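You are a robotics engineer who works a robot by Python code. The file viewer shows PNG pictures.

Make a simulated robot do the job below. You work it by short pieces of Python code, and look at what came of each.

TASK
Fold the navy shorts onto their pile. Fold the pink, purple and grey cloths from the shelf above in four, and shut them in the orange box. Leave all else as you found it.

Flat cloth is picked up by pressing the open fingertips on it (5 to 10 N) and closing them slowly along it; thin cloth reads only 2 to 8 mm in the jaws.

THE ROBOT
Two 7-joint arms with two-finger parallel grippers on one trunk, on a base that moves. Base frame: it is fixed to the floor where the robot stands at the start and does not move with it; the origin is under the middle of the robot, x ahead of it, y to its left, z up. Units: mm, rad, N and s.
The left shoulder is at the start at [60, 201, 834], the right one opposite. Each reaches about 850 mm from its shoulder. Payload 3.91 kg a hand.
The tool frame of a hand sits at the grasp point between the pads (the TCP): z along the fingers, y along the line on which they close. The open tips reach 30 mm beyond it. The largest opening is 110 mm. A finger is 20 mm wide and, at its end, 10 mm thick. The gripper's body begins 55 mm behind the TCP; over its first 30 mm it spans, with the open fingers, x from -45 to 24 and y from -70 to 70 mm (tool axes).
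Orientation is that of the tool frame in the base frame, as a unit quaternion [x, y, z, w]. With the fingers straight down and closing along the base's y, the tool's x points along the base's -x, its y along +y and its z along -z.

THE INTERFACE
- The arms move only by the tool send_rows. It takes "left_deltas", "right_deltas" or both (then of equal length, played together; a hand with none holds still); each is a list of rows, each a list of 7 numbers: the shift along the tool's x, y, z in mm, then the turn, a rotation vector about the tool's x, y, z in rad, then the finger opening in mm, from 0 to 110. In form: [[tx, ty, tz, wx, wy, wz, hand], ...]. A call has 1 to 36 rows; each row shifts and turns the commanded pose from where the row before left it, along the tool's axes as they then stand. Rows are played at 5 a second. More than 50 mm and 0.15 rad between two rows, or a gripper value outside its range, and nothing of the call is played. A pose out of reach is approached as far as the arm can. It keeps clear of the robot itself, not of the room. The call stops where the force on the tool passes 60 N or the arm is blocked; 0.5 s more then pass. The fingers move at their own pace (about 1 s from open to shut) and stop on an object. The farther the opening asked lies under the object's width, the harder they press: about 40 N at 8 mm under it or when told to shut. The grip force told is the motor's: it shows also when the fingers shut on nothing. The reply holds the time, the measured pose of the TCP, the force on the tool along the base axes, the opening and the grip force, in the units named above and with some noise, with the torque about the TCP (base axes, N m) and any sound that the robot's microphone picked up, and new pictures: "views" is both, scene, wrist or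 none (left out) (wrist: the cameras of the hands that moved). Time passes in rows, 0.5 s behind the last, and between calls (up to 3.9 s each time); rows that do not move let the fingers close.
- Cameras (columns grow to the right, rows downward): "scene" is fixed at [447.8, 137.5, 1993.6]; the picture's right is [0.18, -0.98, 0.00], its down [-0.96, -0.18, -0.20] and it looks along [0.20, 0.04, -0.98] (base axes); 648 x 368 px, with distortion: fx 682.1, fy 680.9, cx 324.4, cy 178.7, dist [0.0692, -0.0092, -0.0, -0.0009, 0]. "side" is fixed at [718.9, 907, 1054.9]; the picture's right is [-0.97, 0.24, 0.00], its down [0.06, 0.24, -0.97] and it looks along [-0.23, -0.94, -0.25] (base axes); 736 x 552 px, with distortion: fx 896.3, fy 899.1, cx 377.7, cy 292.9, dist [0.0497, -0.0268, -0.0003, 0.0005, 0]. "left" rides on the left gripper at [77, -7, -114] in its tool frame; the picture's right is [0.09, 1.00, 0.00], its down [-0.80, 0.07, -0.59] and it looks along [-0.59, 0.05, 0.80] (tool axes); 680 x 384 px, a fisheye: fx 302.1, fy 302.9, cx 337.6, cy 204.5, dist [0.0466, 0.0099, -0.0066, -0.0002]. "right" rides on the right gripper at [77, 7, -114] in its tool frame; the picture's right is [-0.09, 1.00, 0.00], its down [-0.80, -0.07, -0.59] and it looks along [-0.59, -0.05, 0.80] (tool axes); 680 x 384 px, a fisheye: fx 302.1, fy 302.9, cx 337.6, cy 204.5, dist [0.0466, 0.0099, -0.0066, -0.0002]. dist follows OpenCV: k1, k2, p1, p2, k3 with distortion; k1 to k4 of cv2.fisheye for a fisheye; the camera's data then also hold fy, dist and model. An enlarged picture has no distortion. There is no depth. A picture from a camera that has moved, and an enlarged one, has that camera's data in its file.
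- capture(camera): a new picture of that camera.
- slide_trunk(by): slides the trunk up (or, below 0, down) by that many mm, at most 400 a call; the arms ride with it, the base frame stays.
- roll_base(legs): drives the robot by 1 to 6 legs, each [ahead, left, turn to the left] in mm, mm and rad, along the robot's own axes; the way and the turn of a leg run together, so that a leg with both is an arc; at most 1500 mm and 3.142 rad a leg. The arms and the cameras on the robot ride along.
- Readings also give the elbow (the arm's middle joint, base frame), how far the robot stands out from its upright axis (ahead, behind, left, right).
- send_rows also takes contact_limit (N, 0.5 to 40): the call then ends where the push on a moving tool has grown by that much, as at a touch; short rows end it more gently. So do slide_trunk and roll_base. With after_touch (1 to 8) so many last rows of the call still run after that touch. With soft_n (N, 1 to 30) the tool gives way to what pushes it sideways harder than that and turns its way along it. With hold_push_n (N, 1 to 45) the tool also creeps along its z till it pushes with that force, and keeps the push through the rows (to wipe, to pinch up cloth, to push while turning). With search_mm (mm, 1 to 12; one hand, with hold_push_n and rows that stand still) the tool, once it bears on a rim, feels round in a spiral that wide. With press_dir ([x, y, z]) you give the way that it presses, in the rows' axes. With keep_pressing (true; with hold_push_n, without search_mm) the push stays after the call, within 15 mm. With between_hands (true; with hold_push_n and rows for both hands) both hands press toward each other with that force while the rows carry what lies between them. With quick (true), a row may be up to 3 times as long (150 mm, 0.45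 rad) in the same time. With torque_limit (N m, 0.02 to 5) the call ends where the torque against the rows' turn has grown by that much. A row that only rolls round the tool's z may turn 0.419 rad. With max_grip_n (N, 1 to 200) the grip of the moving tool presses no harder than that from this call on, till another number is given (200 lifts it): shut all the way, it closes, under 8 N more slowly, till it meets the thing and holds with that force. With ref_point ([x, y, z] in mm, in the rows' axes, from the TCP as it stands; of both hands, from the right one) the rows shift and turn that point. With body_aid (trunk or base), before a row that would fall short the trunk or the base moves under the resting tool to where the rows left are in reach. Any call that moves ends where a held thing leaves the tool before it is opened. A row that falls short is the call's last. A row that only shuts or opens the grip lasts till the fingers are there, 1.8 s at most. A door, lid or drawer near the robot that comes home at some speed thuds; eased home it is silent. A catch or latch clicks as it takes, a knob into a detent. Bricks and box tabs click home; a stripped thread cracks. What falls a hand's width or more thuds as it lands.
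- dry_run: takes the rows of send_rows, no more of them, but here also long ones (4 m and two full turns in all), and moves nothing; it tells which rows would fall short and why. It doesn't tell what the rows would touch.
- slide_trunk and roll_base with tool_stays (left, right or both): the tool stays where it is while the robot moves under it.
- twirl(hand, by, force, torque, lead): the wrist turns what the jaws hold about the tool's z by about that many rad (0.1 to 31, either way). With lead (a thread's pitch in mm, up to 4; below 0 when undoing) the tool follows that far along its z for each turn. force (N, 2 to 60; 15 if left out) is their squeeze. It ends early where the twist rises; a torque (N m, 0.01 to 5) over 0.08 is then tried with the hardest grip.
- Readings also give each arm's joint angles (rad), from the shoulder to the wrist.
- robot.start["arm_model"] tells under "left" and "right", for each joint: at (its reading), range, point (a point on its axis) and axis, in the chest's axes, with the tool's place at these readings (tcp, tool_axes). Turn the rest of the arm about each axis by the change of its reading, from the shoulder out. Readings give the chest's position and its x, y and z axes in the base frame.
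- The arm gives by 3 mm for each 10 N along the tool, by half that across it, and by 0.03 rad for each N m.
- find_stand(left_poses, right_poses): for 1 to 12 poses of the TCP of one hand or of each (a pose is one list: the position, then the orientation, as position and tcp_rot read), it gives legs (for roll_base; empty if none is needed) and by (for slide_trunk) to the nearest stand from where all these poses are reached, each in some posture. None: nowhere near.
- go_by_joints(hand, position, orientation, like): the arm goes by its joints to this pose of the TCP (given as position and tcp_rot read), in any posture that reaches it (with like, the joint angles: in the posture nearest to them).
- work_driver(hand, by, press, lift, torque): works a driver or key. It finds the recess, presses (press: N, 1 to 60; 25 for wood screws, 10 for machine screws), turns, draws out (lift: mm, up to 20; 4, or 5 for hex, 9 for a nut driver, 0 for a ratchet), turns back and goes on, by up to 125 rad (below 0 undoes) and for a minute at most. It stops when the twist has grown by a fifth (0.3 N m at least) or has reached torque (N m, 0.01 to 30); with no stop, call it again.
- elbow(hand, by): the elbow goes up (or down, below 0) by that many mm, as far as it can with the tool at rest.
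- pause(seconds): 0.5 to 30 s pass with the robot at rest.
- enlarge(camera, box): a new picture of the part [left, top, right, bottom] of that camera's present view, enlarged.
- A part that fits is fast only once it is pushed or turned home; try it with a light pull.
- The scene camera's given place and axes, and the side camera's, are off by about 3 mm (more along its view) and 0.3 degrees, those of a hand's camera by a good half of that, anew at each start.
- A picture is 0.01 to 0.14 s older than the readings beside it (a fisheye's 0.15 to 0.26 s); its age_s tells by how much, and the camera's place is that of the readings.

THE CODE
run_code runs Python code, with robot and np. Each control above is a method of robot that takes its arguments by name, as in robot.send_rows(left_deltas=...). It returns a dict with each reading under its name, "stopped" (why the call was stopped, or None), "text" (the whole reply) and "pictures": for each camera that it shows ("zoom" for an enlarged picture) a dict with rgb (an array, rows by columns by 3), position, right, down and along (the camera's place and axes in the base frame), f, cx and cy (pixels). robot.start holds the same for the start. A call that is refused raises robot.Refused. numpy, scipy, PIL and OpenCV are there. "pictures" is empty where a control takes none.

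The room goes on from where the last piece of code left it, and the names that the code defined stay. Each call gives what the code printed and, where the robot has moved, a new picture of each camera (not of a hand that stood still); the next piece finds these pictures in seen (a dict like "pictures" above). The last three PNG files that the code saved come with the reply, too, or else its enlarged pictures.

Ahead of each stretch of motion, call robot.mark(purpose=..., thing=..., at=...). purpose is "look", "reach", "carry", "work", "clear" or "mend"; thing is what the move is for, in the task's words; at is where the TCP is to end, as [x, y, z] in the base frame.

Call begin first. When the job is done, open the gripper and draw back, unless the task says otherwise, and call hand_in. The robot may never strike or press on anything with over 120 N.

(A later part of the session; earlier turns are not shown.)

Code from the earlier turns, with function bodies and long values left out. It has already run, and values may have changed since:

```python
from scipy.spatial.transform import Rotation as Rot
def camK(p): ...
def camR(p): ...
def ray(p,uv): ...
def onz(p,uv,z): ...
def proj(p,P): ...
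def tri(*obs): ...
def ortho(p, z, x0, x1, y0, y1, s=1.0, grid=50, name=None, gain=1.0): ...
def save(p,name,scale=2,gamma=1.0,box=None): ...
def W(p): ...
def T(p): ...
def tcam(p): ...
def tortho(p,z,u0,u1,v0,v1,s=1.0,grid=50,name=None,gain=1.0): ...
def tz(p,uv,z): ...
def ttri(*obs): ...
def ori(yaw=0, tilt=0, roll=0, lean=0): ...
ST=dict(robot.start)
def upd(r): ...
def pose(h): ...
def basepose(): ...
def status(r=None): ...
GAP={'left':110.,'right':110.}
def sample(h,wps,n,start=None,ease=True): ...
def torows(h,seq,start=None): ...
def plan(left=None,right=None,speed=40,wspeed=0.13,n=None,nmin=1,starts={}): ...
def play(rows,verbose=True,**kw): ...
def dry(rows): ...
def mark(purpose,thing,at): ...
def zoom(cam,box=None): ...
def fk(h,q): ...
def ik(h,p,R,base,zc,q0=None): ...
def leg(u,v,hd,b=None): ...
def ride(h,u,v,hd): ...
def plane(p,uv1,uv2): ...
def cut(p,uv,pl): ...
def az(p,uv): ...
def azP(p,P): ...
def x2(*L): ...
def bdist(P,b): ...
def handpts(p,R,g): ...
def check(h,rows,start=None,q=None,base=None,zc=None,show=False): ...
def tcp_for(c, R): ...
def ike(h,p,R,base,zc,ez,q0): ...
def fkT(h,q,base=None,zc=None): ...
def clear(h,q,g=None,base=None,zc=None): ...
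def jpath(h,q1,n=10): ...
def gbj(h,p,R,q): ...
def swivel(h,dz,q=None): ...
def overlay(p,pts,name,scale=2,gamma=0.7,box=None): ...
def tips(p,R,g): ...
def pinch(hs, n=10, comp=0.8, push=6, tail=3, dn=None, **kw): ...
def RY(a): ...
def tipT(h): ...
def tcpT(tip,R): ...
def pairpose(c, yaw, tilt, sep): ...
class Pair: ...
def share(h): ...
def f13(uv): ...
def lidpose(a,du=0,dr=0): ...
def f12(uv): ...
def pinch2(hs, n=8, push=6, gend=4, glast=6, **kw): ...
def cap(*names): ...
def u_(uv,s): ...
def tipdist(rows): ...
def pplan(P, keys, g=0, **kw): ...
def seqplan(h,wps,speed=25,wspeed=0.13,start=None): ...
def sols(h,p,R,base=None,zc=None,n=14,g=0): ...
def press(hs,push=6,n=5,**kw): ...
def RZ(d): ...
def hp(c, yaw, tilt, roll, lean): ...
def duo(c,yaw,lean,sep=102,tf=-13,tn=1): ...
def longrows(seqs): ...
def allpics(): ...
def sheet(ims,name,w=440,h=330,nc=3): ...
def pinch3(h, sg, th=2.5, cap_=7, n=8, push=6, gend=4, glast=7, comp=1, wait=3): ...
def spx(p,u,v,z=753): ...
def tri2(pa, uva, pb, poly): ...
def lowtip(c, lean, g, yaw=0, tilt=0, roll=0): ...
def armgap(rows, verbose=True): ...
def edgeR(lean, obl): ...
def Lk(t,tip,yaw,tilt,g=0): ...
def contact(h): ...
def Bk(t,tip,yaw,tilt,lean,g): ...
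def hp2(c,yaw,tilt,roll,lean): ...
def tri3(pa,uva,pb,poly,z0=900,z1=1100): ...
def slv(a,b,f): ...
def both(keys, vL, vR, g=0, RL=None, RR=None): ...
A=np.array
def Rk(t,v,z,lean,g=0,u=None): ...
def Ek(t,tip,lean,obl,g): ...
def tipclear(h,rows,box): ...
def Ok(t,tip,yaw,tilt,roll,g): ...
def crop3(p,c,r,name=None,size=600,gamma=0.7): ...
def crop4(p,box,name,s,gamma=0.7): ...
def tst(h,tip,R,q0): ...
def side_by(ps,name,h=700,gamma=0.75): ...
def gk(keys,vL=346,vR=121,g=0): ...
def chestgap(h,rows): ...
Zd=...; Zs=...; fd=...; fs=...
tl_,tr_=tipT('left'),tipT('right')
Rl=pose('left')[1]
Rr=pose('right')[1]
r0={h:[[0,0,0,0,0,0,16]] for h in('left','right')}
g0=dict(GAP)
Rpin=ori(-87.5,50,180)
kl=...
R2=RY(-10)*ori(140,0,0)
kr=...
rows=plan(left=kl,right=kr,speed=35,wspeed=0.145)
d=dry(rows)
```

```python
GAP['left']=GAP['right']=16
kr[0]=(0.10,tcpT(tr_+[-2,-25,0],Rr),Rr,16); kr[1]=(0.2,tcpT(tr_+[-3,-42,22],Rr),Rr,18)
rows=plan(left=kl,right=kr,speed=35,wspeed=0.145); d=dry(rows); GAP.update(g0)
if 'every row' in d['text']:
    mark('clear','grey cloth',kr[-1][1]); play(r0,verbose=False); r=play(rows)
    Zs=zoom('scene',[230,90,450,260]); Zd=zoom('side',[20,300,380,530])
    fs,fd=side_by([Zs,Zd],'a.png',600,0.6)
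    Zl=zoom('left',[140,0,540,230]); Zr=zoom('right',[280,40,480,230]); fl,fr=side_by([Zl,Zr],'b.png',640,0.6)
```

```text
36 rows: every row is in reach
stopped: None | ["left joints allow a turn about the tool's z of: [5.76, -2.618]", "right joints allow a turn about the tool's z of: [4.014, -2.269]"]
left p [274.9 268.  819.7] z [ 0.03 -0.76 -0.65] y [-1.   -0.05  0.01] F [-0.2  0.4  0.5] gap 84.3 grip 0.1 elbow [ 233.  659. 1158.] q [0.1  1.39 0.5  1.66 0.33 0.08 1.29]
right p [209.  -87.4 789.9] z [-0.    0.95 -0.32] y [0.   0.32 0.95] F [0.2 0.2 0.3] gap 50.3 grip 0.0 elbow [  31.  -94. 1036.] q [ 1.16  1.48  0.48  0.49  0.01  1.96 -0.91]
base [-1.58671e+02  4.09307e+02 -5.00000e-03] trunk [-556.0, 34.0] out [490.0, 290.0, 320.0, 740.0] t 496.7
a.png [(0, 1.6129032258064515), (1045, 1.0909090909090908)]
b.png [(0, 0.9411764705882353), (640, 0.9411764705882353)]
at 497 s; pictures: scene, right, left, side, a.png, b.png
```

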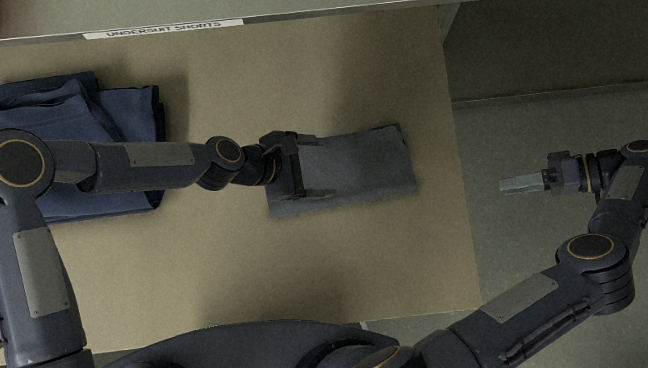

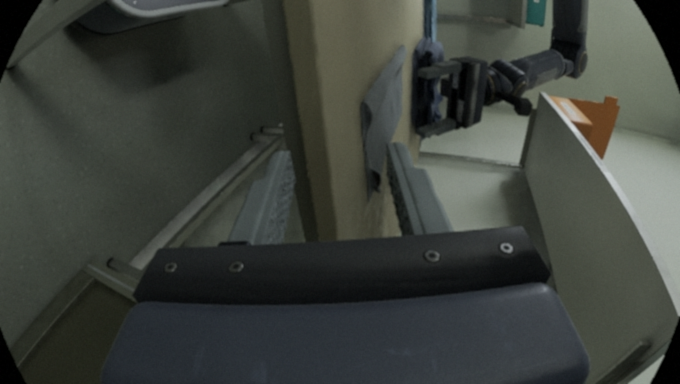

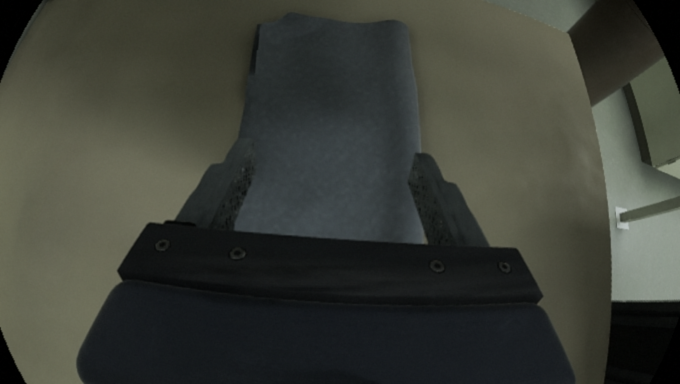

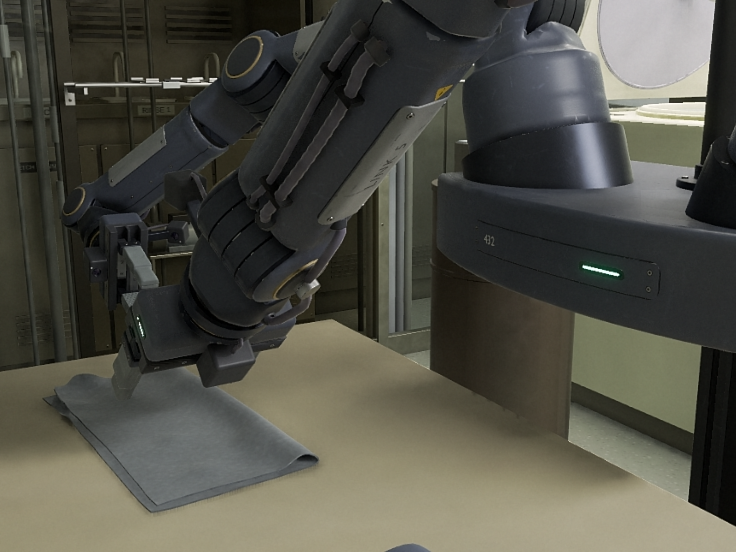

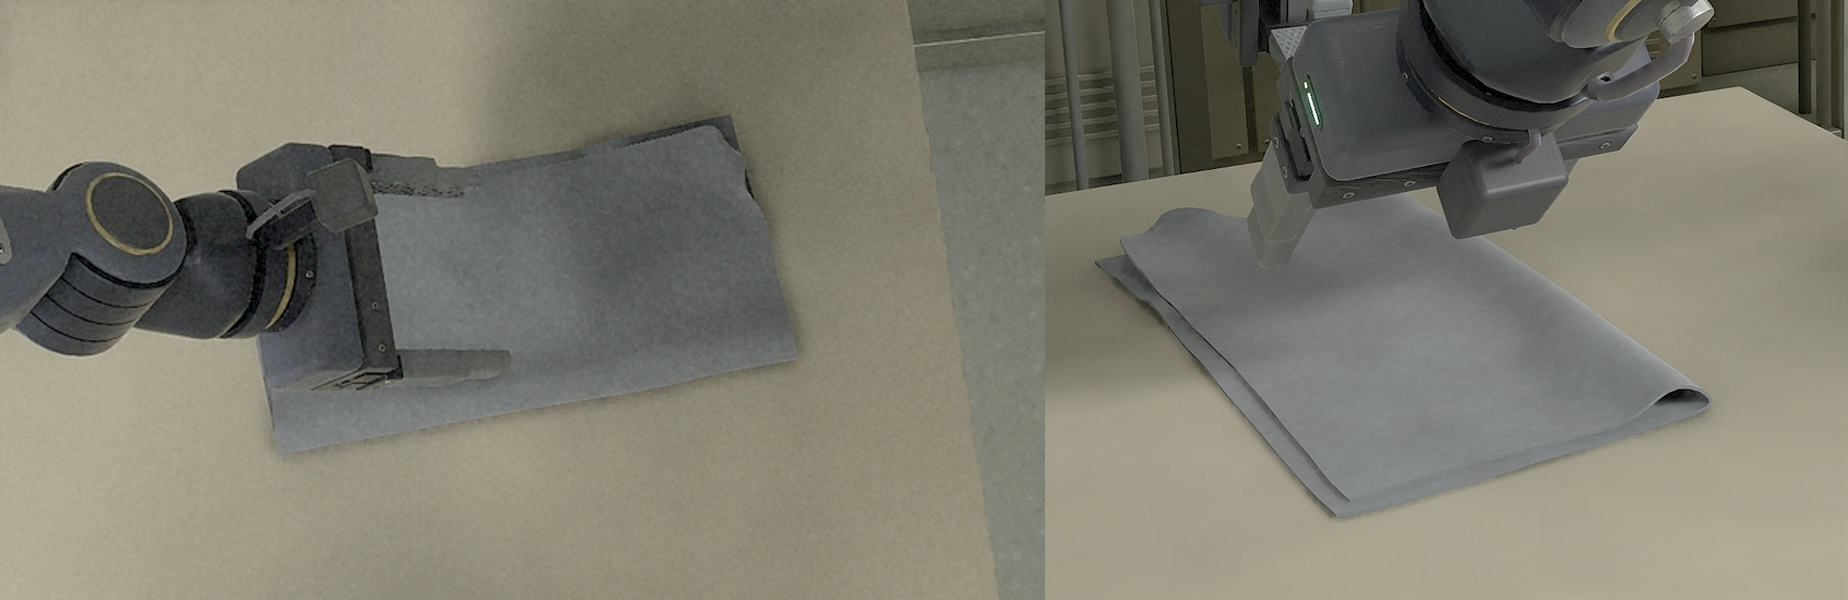

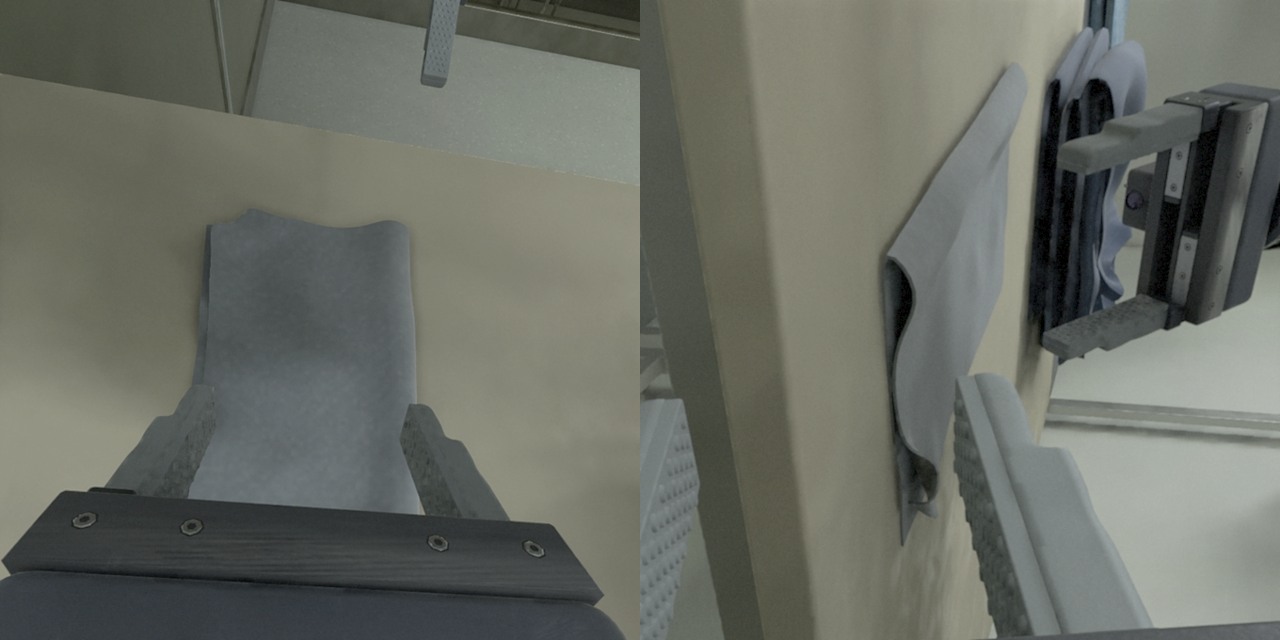

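```python
Rp=ori(-86.5,50,180)
rows=plan(left=[(1,tcp_for((276.4,246.5,755),Rp),Rp,84)],speed=16)
mark('reach','grey cloth',tcp_for((276.4,246.5,753),Rp)); play(rows,verbose=False)
r=press(['left'],5,n=4); share('left')
p,R=pose('left'); Re=ori(-90,50,180); e=tcp_for((208,127,752),Re); e[2]=p[2]
rows=plan(left=[(1,e,Re,84)],speed=20); d=dry(rows); print(armgap(rows,False))
if 'every row' in d['text'] and np.array(ST['left_ft_force'])[2]>2.5:
    mark('carry','grey cloth',e); r=play(rows,hold_push_n=5,press_dir=[float(x) for x in R.inv().apply([0,0,-1])],keep_pressing=True)
    pc=spx(seen['scene'],207,110); Zs=zoom('scene',[pc[0]-110,pc[1]-62,pc[0]+110,pc[1]+62]); Zr=zoom('right',[260,0,420,230])
    fs,fr=side_by([Zs,Zr],'a.png',680,0.6)
```

```text
stopped: None | ["left joints allow a turn about the tool's z of: [5.76, -2.793]"]
left p [275.4 263.1 779.1] z [ 0.05 -0.77 -0.64] y [-1.   -0.06 -0.  ] F [-1.2  1.2  5.4] gap 84.3 grip 0.0 elbow [ 236.  659. 1112.] q [0.14 1.52 0.52 1.59 0.29 0.05 1.22]
right p [208.8 -87.5 789.9] z [-0.    0.95 -0.32] y [0.   0.32 0.95] F [0.1 0.3 0.1] gap 50.3 grip 0.0 elbow [  31.  -94. 1036.] q [ 1.16  1.48  0.48  0.49  0.01  1.96 -0.91]
base [-1.58671e+02  4.09307e+02 -5.00000e-03] trunk [-556.0, 34.0] out [490.0, 290.0, 320.0, 740.0] t 498.8
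left load offset along y -19.2 tips z [np.float64(752.5), np.float64(752.1)]
9 rows: every row is in reach
168.30173777973283
stopped: None | ["left joints allow a turn about the tool's z of: [6.283, -2.967]"]
left p [208.4 144.2 779.3] z [ 0.01 -0.77 -0.64] y [-1.   -0.   -0.01] F [0.3 1.3 4. ] gap 84.3 grip 0.0 elbow [ 233.  547. 1105.] q [-0.16  1.65  0.56  1.5   0.39 -0.1   1.28]
right p [209.  -87.5 789.9] z [-0.    0.95 -0.32] y [0.   0.32 0.95] F [0.  0.1 0.1] gap 50.3 grip 0.0 elbow [  31.  -94. 1037.] q [ 1.16  1.48  0.48  0.49  0.01  1.96 -0.91]
base [-1.58671e+02  4.09307e+02 -5.00000e-03] trunk [-556.0, 34.0] out [450.0, 290.0, 290.0, 740.0] t 501.0
a.png [(0, 1.8279569892473118), (1185, 1.0)]
at 501 s; pictures: scene, left, side, a.png
```

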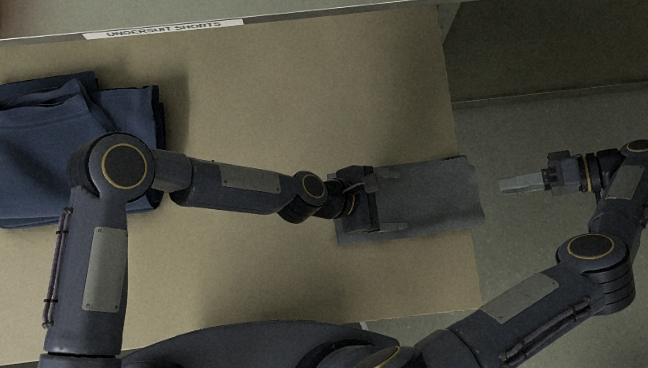

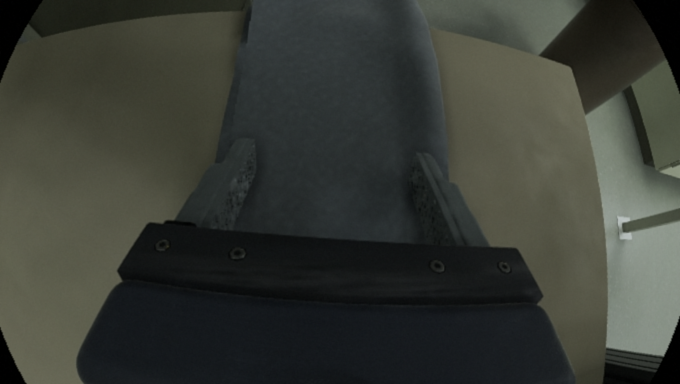

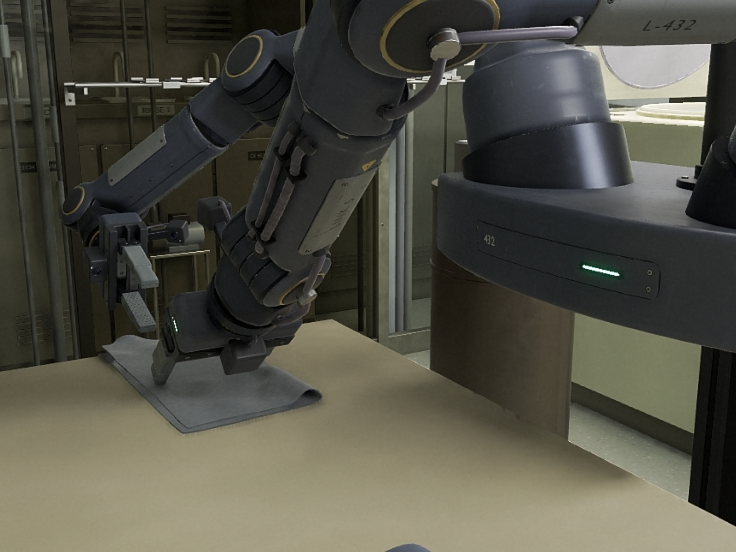

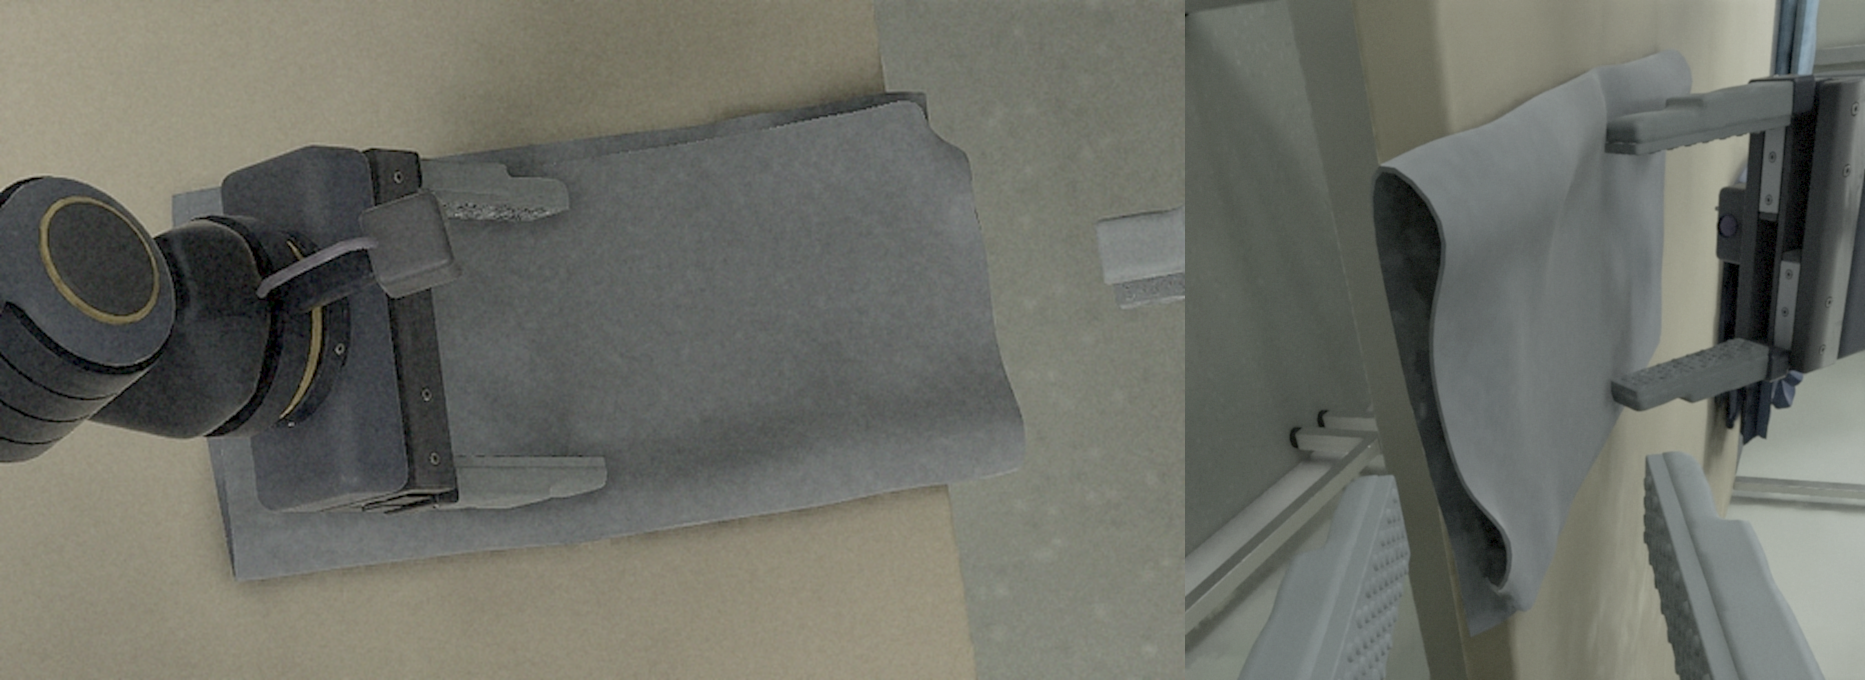

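```python
print('crease end',ttri((Zs,fs((1020,468))),(Zr,fr((1381,167)))))
print('far bottom corner',ttri((Zs,fs((925,93))),(Zr,fr((1471,636)))))
ps=[fs(p) for p in[(1025,440),(1000,360),(990,290),(978,220),(967,158)]]
for p in[(1443,250),(1432,350),(1445,450),(1480,505),(1508,550)]: print('top',tri3(Zr,fr(p),Zs,ps))
for v in(-14,-18,-22,-26): print(v,cut(Zr,A([fr(p) for p in[(1374,215),(1390,315),(1412,410),(1435,490),(1455,570)]]),(A([0,1,0.]),v)).tolist())
print('left end',tz(Zs,[fs(p) for p in[(172,195),(235,580),(220,470)]],753).tolist())
print('edge',tz(Zs,[fs(p) for p in[(884,90),(948,486)]],750).tolist())
```

```text
crease end (array([149.3, -28.2, 745.2]), [0.0, 0.0])
far bottom corner (array([283.5, -16.5, 742.7]), [0.2, 0.2])
top [165.3 -27.5 756.4]
top [188.3 -26.1 749.4]
top [213.3 -26.7 749. ]
top [229.9 -24.7 755.8]
top [243.7 -23.3 761.8]
-14 [[160.0, -14.0, 734.0], [183.0, -14.0, 733.0], [208.0, -14.0, 735.0], [232.0, -14.0, 737.0], [260.0, -14.0, 740.0]]
-18 [[160.0, -18.0, 736.0], [182.0, -18.0, 735.0], [207.0, -18.0, 737.0], [230.0, -18.0, 740.0], [257.0, -18.0, 742.0]]
-22 [[159.0, -22.0, 738.0], [181.0, -22.0, 738.0], [205.0, -22.0, 739.0], [228.0, -22.0, 742.0], [254.0, -22.0, 744.0]]
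-26 [[159.0, -26.0, 740.0], [180.0, -26.0, 740.0], [203.0, -26.0, 741.0], [226.0, -26.0, 744.0], [251.0, -26.0, 746.0]]
left end [[274.2, 249.0, 753.0], [140.0, 242.6, 753.0], [177.6, 243.4, 753.0]]
edge [[284.7, -0.9, 750.0], [145.4, -1.7, 750.0]]
at 501 s; pictures: none, as the robot has not moved
```

```python
U=210
k1=lowtip((U,-42,736),71,48); k2=lowtip((U,-6.5,724),71,48)
rows=plan(right=[(0.5,*k1,48),(1,*k2,48)],speed=18)
seq=[]
for f in np.arange(1,7)/6:
    g=48*(1-f); c=(U,-6.5-4*min(1,f*1.2),724+26*min(1,f*1.25)); seq.append((*lowtip(c,71,max(g,3)),g))
r2=torows('right',seq,start=k2)+[[0,0,0,0,0,0,0]]
allr={'right':rows['right']+r2}; d=dry(allr); print(tipclear('right',allr,([0,-1.5,720],[700,900,750])))
if 'every row' in d['text']:
    mark('reach','grey cloth',k2[0]); r=play(rows,verbose=False); print(r['stopped'],ST['right_ft_force'])
    zr0=zoom('right',[260,0,420,230])
    if not r['stopped']:
        mark('work','grey cloth',seq[-1][0]); r=play({'right':r2})
    zr=zoom('right',[260,0,420,230]); side_by([zr0,zr],'a.png',640,0.6)
```

```text
13 rows: every row is in reach
[62, 52, 40, 28, 13, 5, 6, 7, 7, 8, 9, 9, 9]
None [0.1, 0.2, 0.2]
stopped: None | ["right joints allow a turn about the tool's z of: [4.189, -2.269]"]
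left p [208.4 144.  779.1] z [ 0.   -0.77 -0.64] y [-1. -0. -0.] F [0.5 0.4 5.5] gap 84.3 grip 0.1 elbow [ 233.  547. 1103.] q [-0.16  1.66  0.56  1.49  0.39 -0.1   1.28]
right p [210.2 -37.4 763.8] z [ 0.01  0.95 -0.31] y [-0.    0.31  0.95] F [-0.1  1.3  6.8] gap 2.7 grip 39.7 elbow [  23.  -99. 1044.] q [ 1.18  1.45  0.48  0.74  0.02  1.75 -0.93]
base [-1.58671e+02  4.09307e+02 -5.00000e-03] trunk [-556.0, 34.0] out [450.0, 290.0, 290.0, 690.0] t 504.3
a.png [(0, 0.9411764705882353), (640, 0.9411764705882353)]
at 504 s; pictures: scene, right, side, a.png
```

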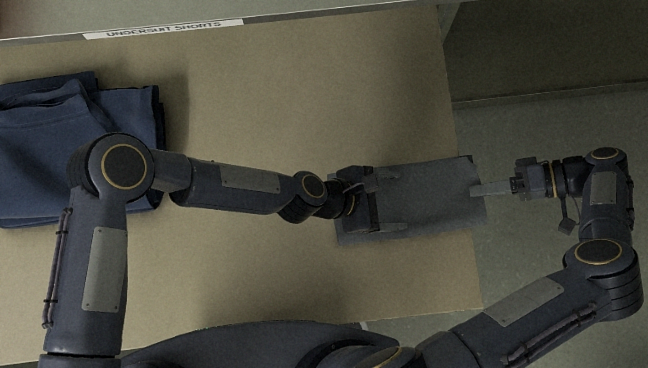

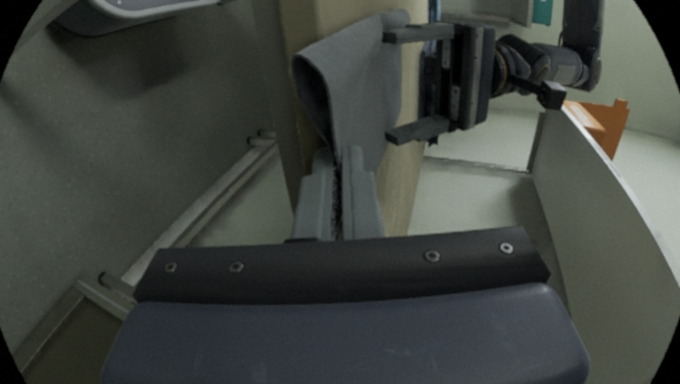

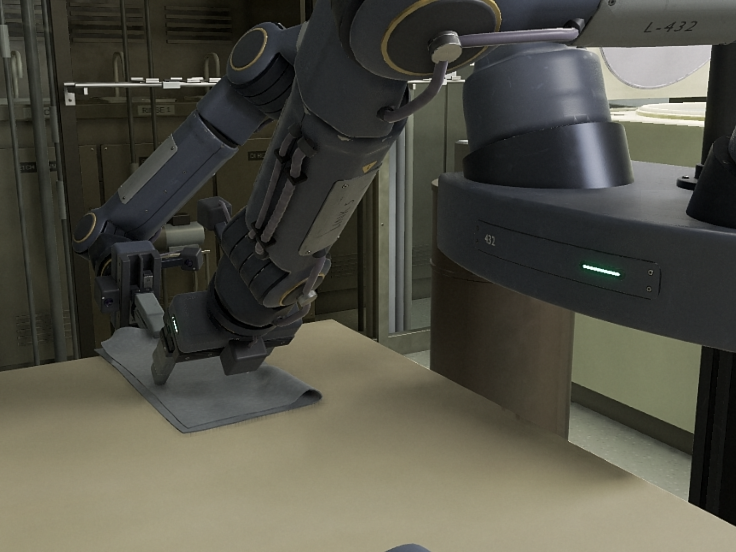

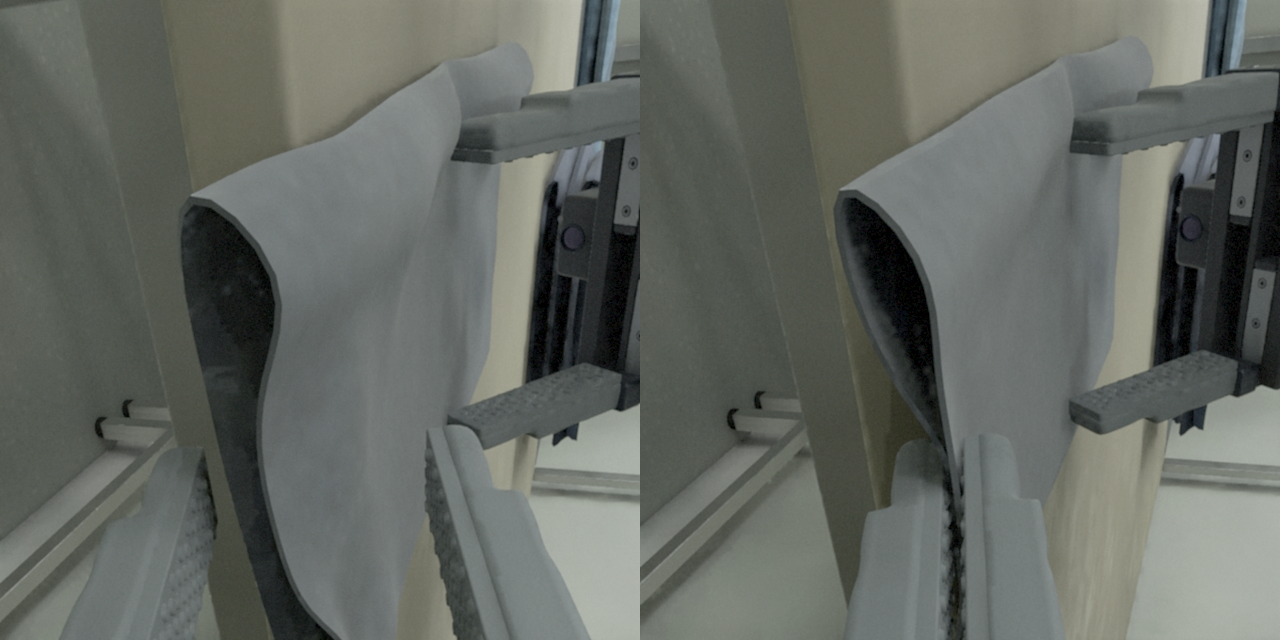

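```python
ks=[Rk(0.22,0,785,64),Rk(0.48,19,827,50),Rk(0.76,55,860,28),Rk(1,88,873,15)]
rows=plan(right=ks,speed=28); check('right',rows); d=dry(rows); g_=armgap(rows,False); print(g_)
if 'every row' in d['text'] and g_>8:
    mark('work','grey cloth',ks[-1][1]); r=play(rows)
    zd=zoom('side',[60,200,360,455]); zr=zoom('right',[200,0,480,220]); side_by([zd,zr],'a.png',620,0.6)
```

```text
right ik err 0.0 joint margin 0.28 {'table': (-15, 0)} elbow [  23.    0. 1349.] q [ 0.73  0.52  0.28  1.97 -0.36  0.66 -0.2 ]
13 rows: every row is in reach
44.599030459852216
stopped: None | ["right joints allow a turn about the tool's z of: [4.363, -3.491]"]
left p [208.2 143.6 779.2] z [ 0.   -0.77 -0.64] y [-1. -0. -0.] F [0.4 1.  5. ] gap 84.3 grip 0.0 elbow [ 233.  546. 1104.] q [-0.16  1.66  0.56  1.49  0.39 -0.1   1.28]
right p [209.5  81.  898.1] z [-0.    0.25 -0.97] y [-0.    0.97  0.25] F [-0.4  0.  -0.4] gap 2.7 grip 40.4 elbow [  26.    2. 1349.] q [ 0.72  0.53  0.27  1.98 -0.38  0.64 -0.19]
base [-1.58671e+02  4.09307e+02 -5.00000e-03] trunk [-556.0, 34.0] out [450.0, 290.0, 290.0, 480.0] t 507.3
a.png [(0, 1.1272727272727272), (830, 0.9117647058823529)]
at 507 s; pictures: scene, right, side, a.png
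```

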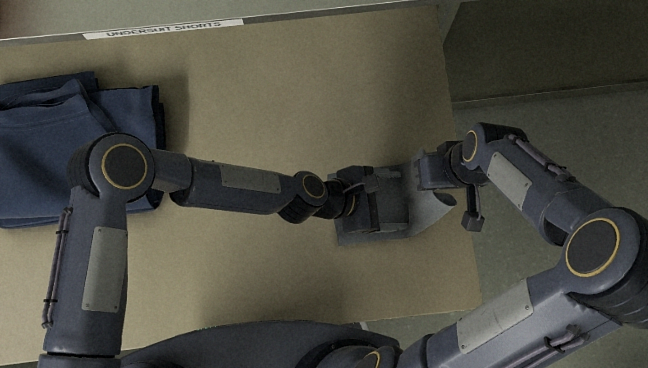

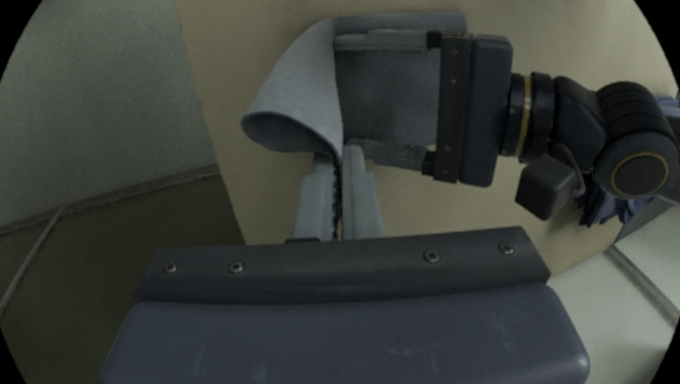

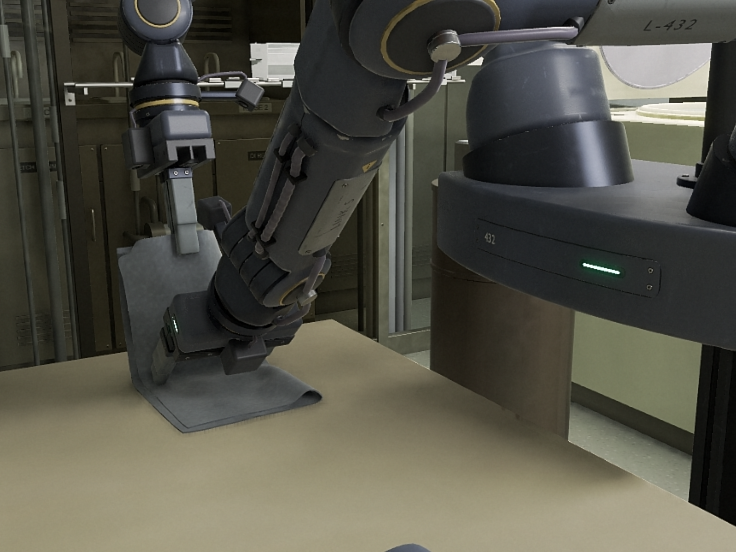

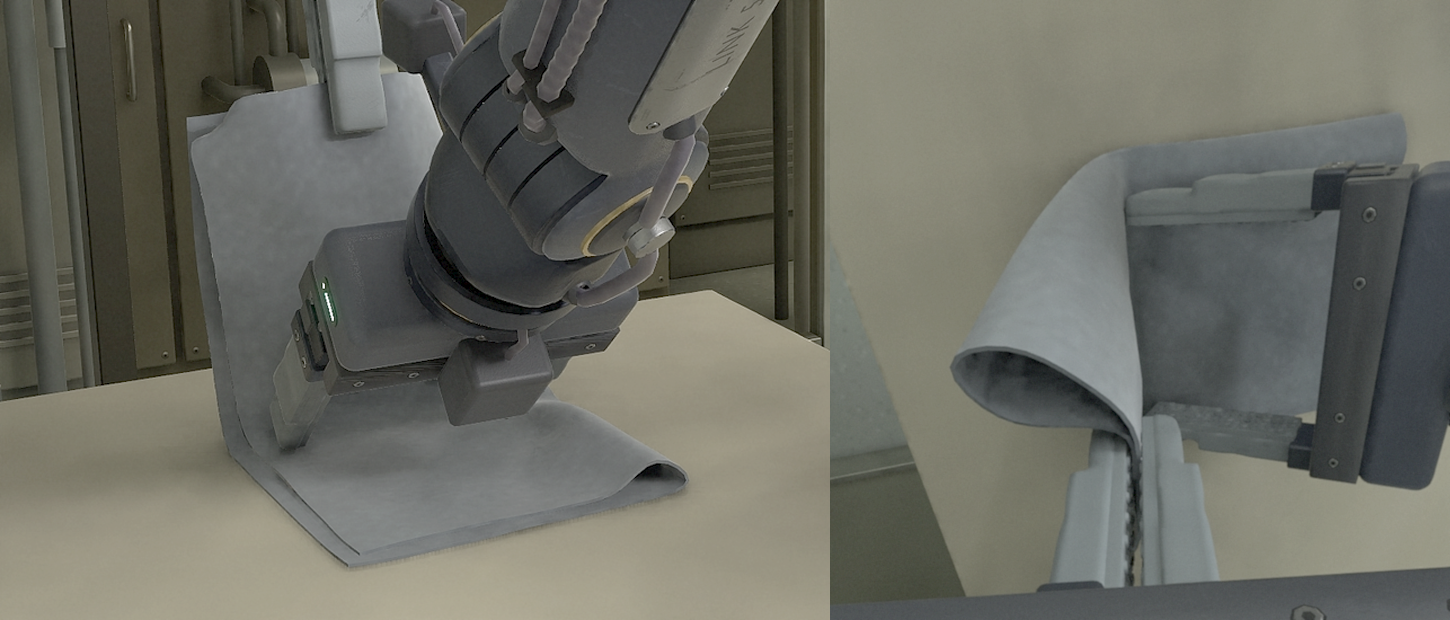

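```python
pl,Rl=pose('left')
kl=[(0.14,pl+[0,35,26],Rl,78),(0.36,pl+[0,140,65],Rl,62),(0.7,pl+[0,310,98],Rl,48),(1,pl+[0,410,110],Rl,46)]
kr=[Rk(0.12,96,871,11),Rk(0.40,146,865,-12),Rk(0.66,190,835,-31),Rk(0.87,217,797,-42),Rk(1,224,772,-45)]
rows=plan(left=kl,right=kr,speed=45); check('right',rows); check('left',rows); d=dry(rows); g_=armgap(rows)
if 'every row' in d['text'] and g_>25:
    mark('work','grey cloth',kr[-1][1]); r=play(rows)
    zd=zoom('side',[120,330,340,450]); zr=zoom('right',[200,0,480,220]); pc=spx(seen['scene'],207,185); zs=zoom('scene',[pc[0]-90,pc[1]-60,pc[0]+90,pc[1]+60])
    fd,fr=side_by([zd,zr],'a.png',660,0.6); (fs,)=side_by([zs],'b.png',480,0.6)
```

```text
right ik err 0.0 joint margin 0.51 {'table': (44, 13)} elbow [ 179.  343. 1245.] q [-0.56  1.34 -0.23  1.82 -1.01  0.94  1.45]
left ik err 0.0 joint margin 0.42 {'table': (37, 0)} elbow [  73.  863. 1258.] q [0.83 0.85 0.54 2.06 0.17 0.53 1.  ]
14 rows: every row is in reach
arm gap [41. 44. 48. 58. 74. 86. 81. 77. 76. 82. 93. 89. 89. 89.]
stopped: None | ["left joints allow a turn about the tool's z of: [5.236, -2.793]", "right joints allow a turn about the tool's z of: [2.793, -4.538]"]
left p [208.5 552.7 889.4] z [ 0.   -0.76 -0.64] y [-1.  0. -0.] F [-0.4  0.2  0.2] gap 46.2 grip 0.1 elbow [  73.  861. 1260.] q [0.83 0.84 0.53 2.07 0.18 0.53 1.  ]
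right p [210.6 244.8 792.2] z [-0.   -0.71 -0.7 ] y [ 0.    0.7  -0.71] F [-0.8  1.4  0.3] gap 2.7 grip 39.9 elbow [ 178.  343. 1244.] q [-0.56  1.34 -0.23  1.82 -1.01  0.94  1.45]
base [-1.58671e+02  4.09307e+02 -5.00000e-03] trunk [-556.0, 34.0] out [420.0, 290.0, 540.0, 300.0] t 511.5
a.png [(0, 1.2), (883, 0.9705882352941176)]
b.png [(0, 1.2903225806451613)]
at 512 s; pictures: scene, right, left, side, a.png, b.png
```

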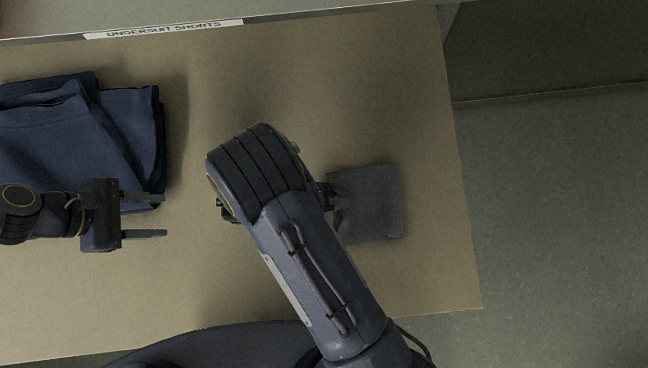

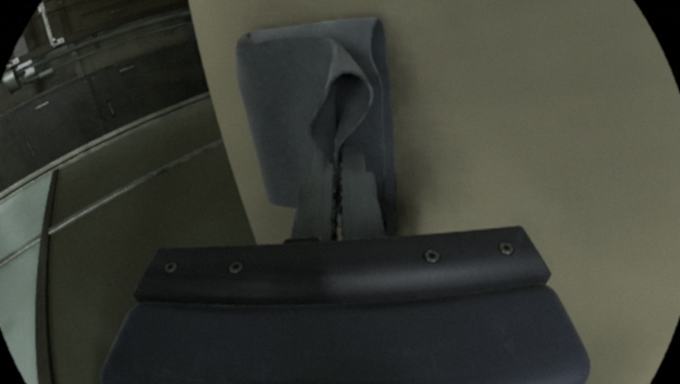

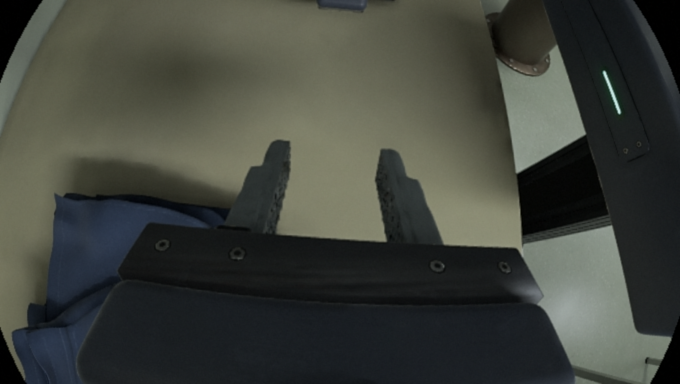

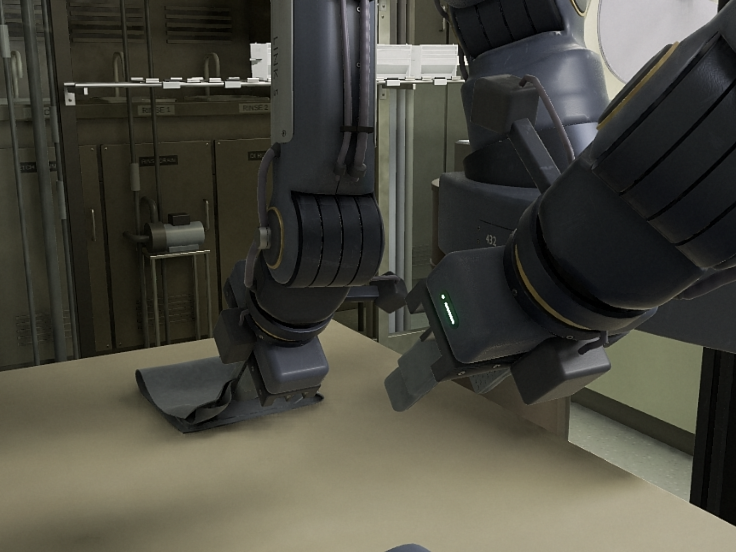

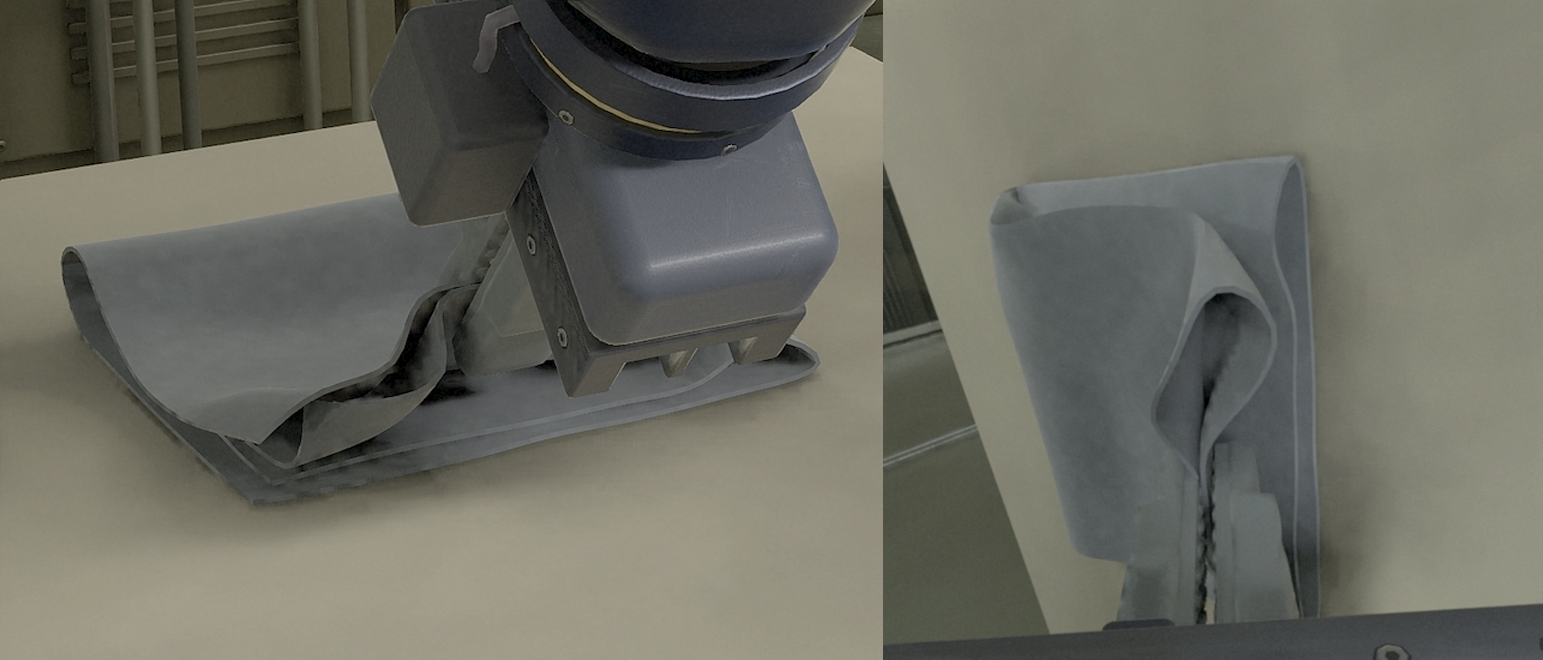

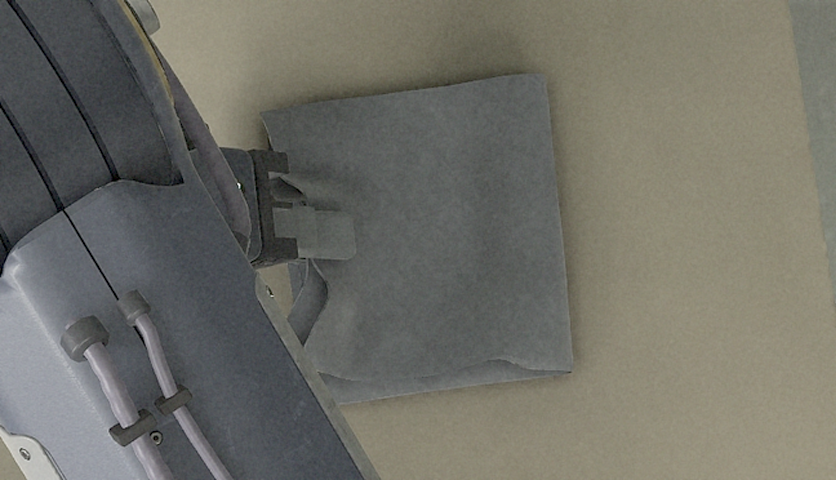

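```python
cr=tz(zs,[fs(p) for p in[(546,74),(572,372)]],765); print('crease',cr.tolist(),'left far',tz(zs,[fs((262,112))],753))
vc=cr[:,1].mean()
k0=pose('right')
rows={'right':[[0,0,0,0,0,0,14]]}
g0=GAP['right']; GAP['right']=14
ks=[Rk(0.22,250,773,-45,14),Rk(0.38,268,786,-42,16),Rk(0.62,250,815,-24,26),Rk(0.85,205,812,-6,36),Rk(1,vc+71,792,0,40)]
r2=plan(right=ks,speed=24); GAP['right']=g0
allr={'right':rows['right']+r2['right']}; check('right',allr); d=dry(allr); g_=armgap(allr,False); print(g_)
if 'every row' in d['text'] and g_>25 and 104<vc<124:
    mark('clear','grey cloth',ks[-1][1]); r=play(allr)
    zd=zoom('side',[120,330,340,450]); zr=zoom('right',[180,0,500,260]); fd,fr=side_by([zd,zr],'a.png',660,0.6)
```

```text
crease [[277.5, 118.4, 765.0], [139.1, 124.9, 765.0]] left far [[276.7 250.6 753. ]]
right ik err 0.0 joint margin 0.53 {'table': (42, 0)} elbow [ 147.  111. 1321.] q [ 0.07  0.83 -0.07  2.11 -1.06  0.34  0.91]
14 rows: every row is in reach
65.04432861938045
stopped: None | ["right joints allow a turn about the tool's z of: [4.189, -4.014]"]
left p [208.4 552.3 889.4] z [-0.   -0.76 -0.64] y [-1.  0.  0.] F [-0.5  0.4  0.2] gap 46.2 grip 0.0 elbow [  74.  860. 1260.] q [0.83 0.84 0.53 2.07 0.18 0.53 1.  ]
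right p [210.3 192.2 822.6] z [-0.  0. -1.] y [-0.01  1.    0.  ] F [-0.4  0.3  0. ] gap 40.8 grip 0.1 elbow [ 145.  111. 1323.] q [ 0.07  0.82 -0.07  2.11 -1.05  0.34  0.89]
base [-1.58671e+02  4.09307e+02 -5.00000e-03] trunk [-556.0, 34.0] out [430.0, 290.0, 540.0, 360.0] t 515.6
a.png [(0, 1.2), (883, 0.9705882352941176)]
at 516 s; pictures: scene, right, side, a.png
```

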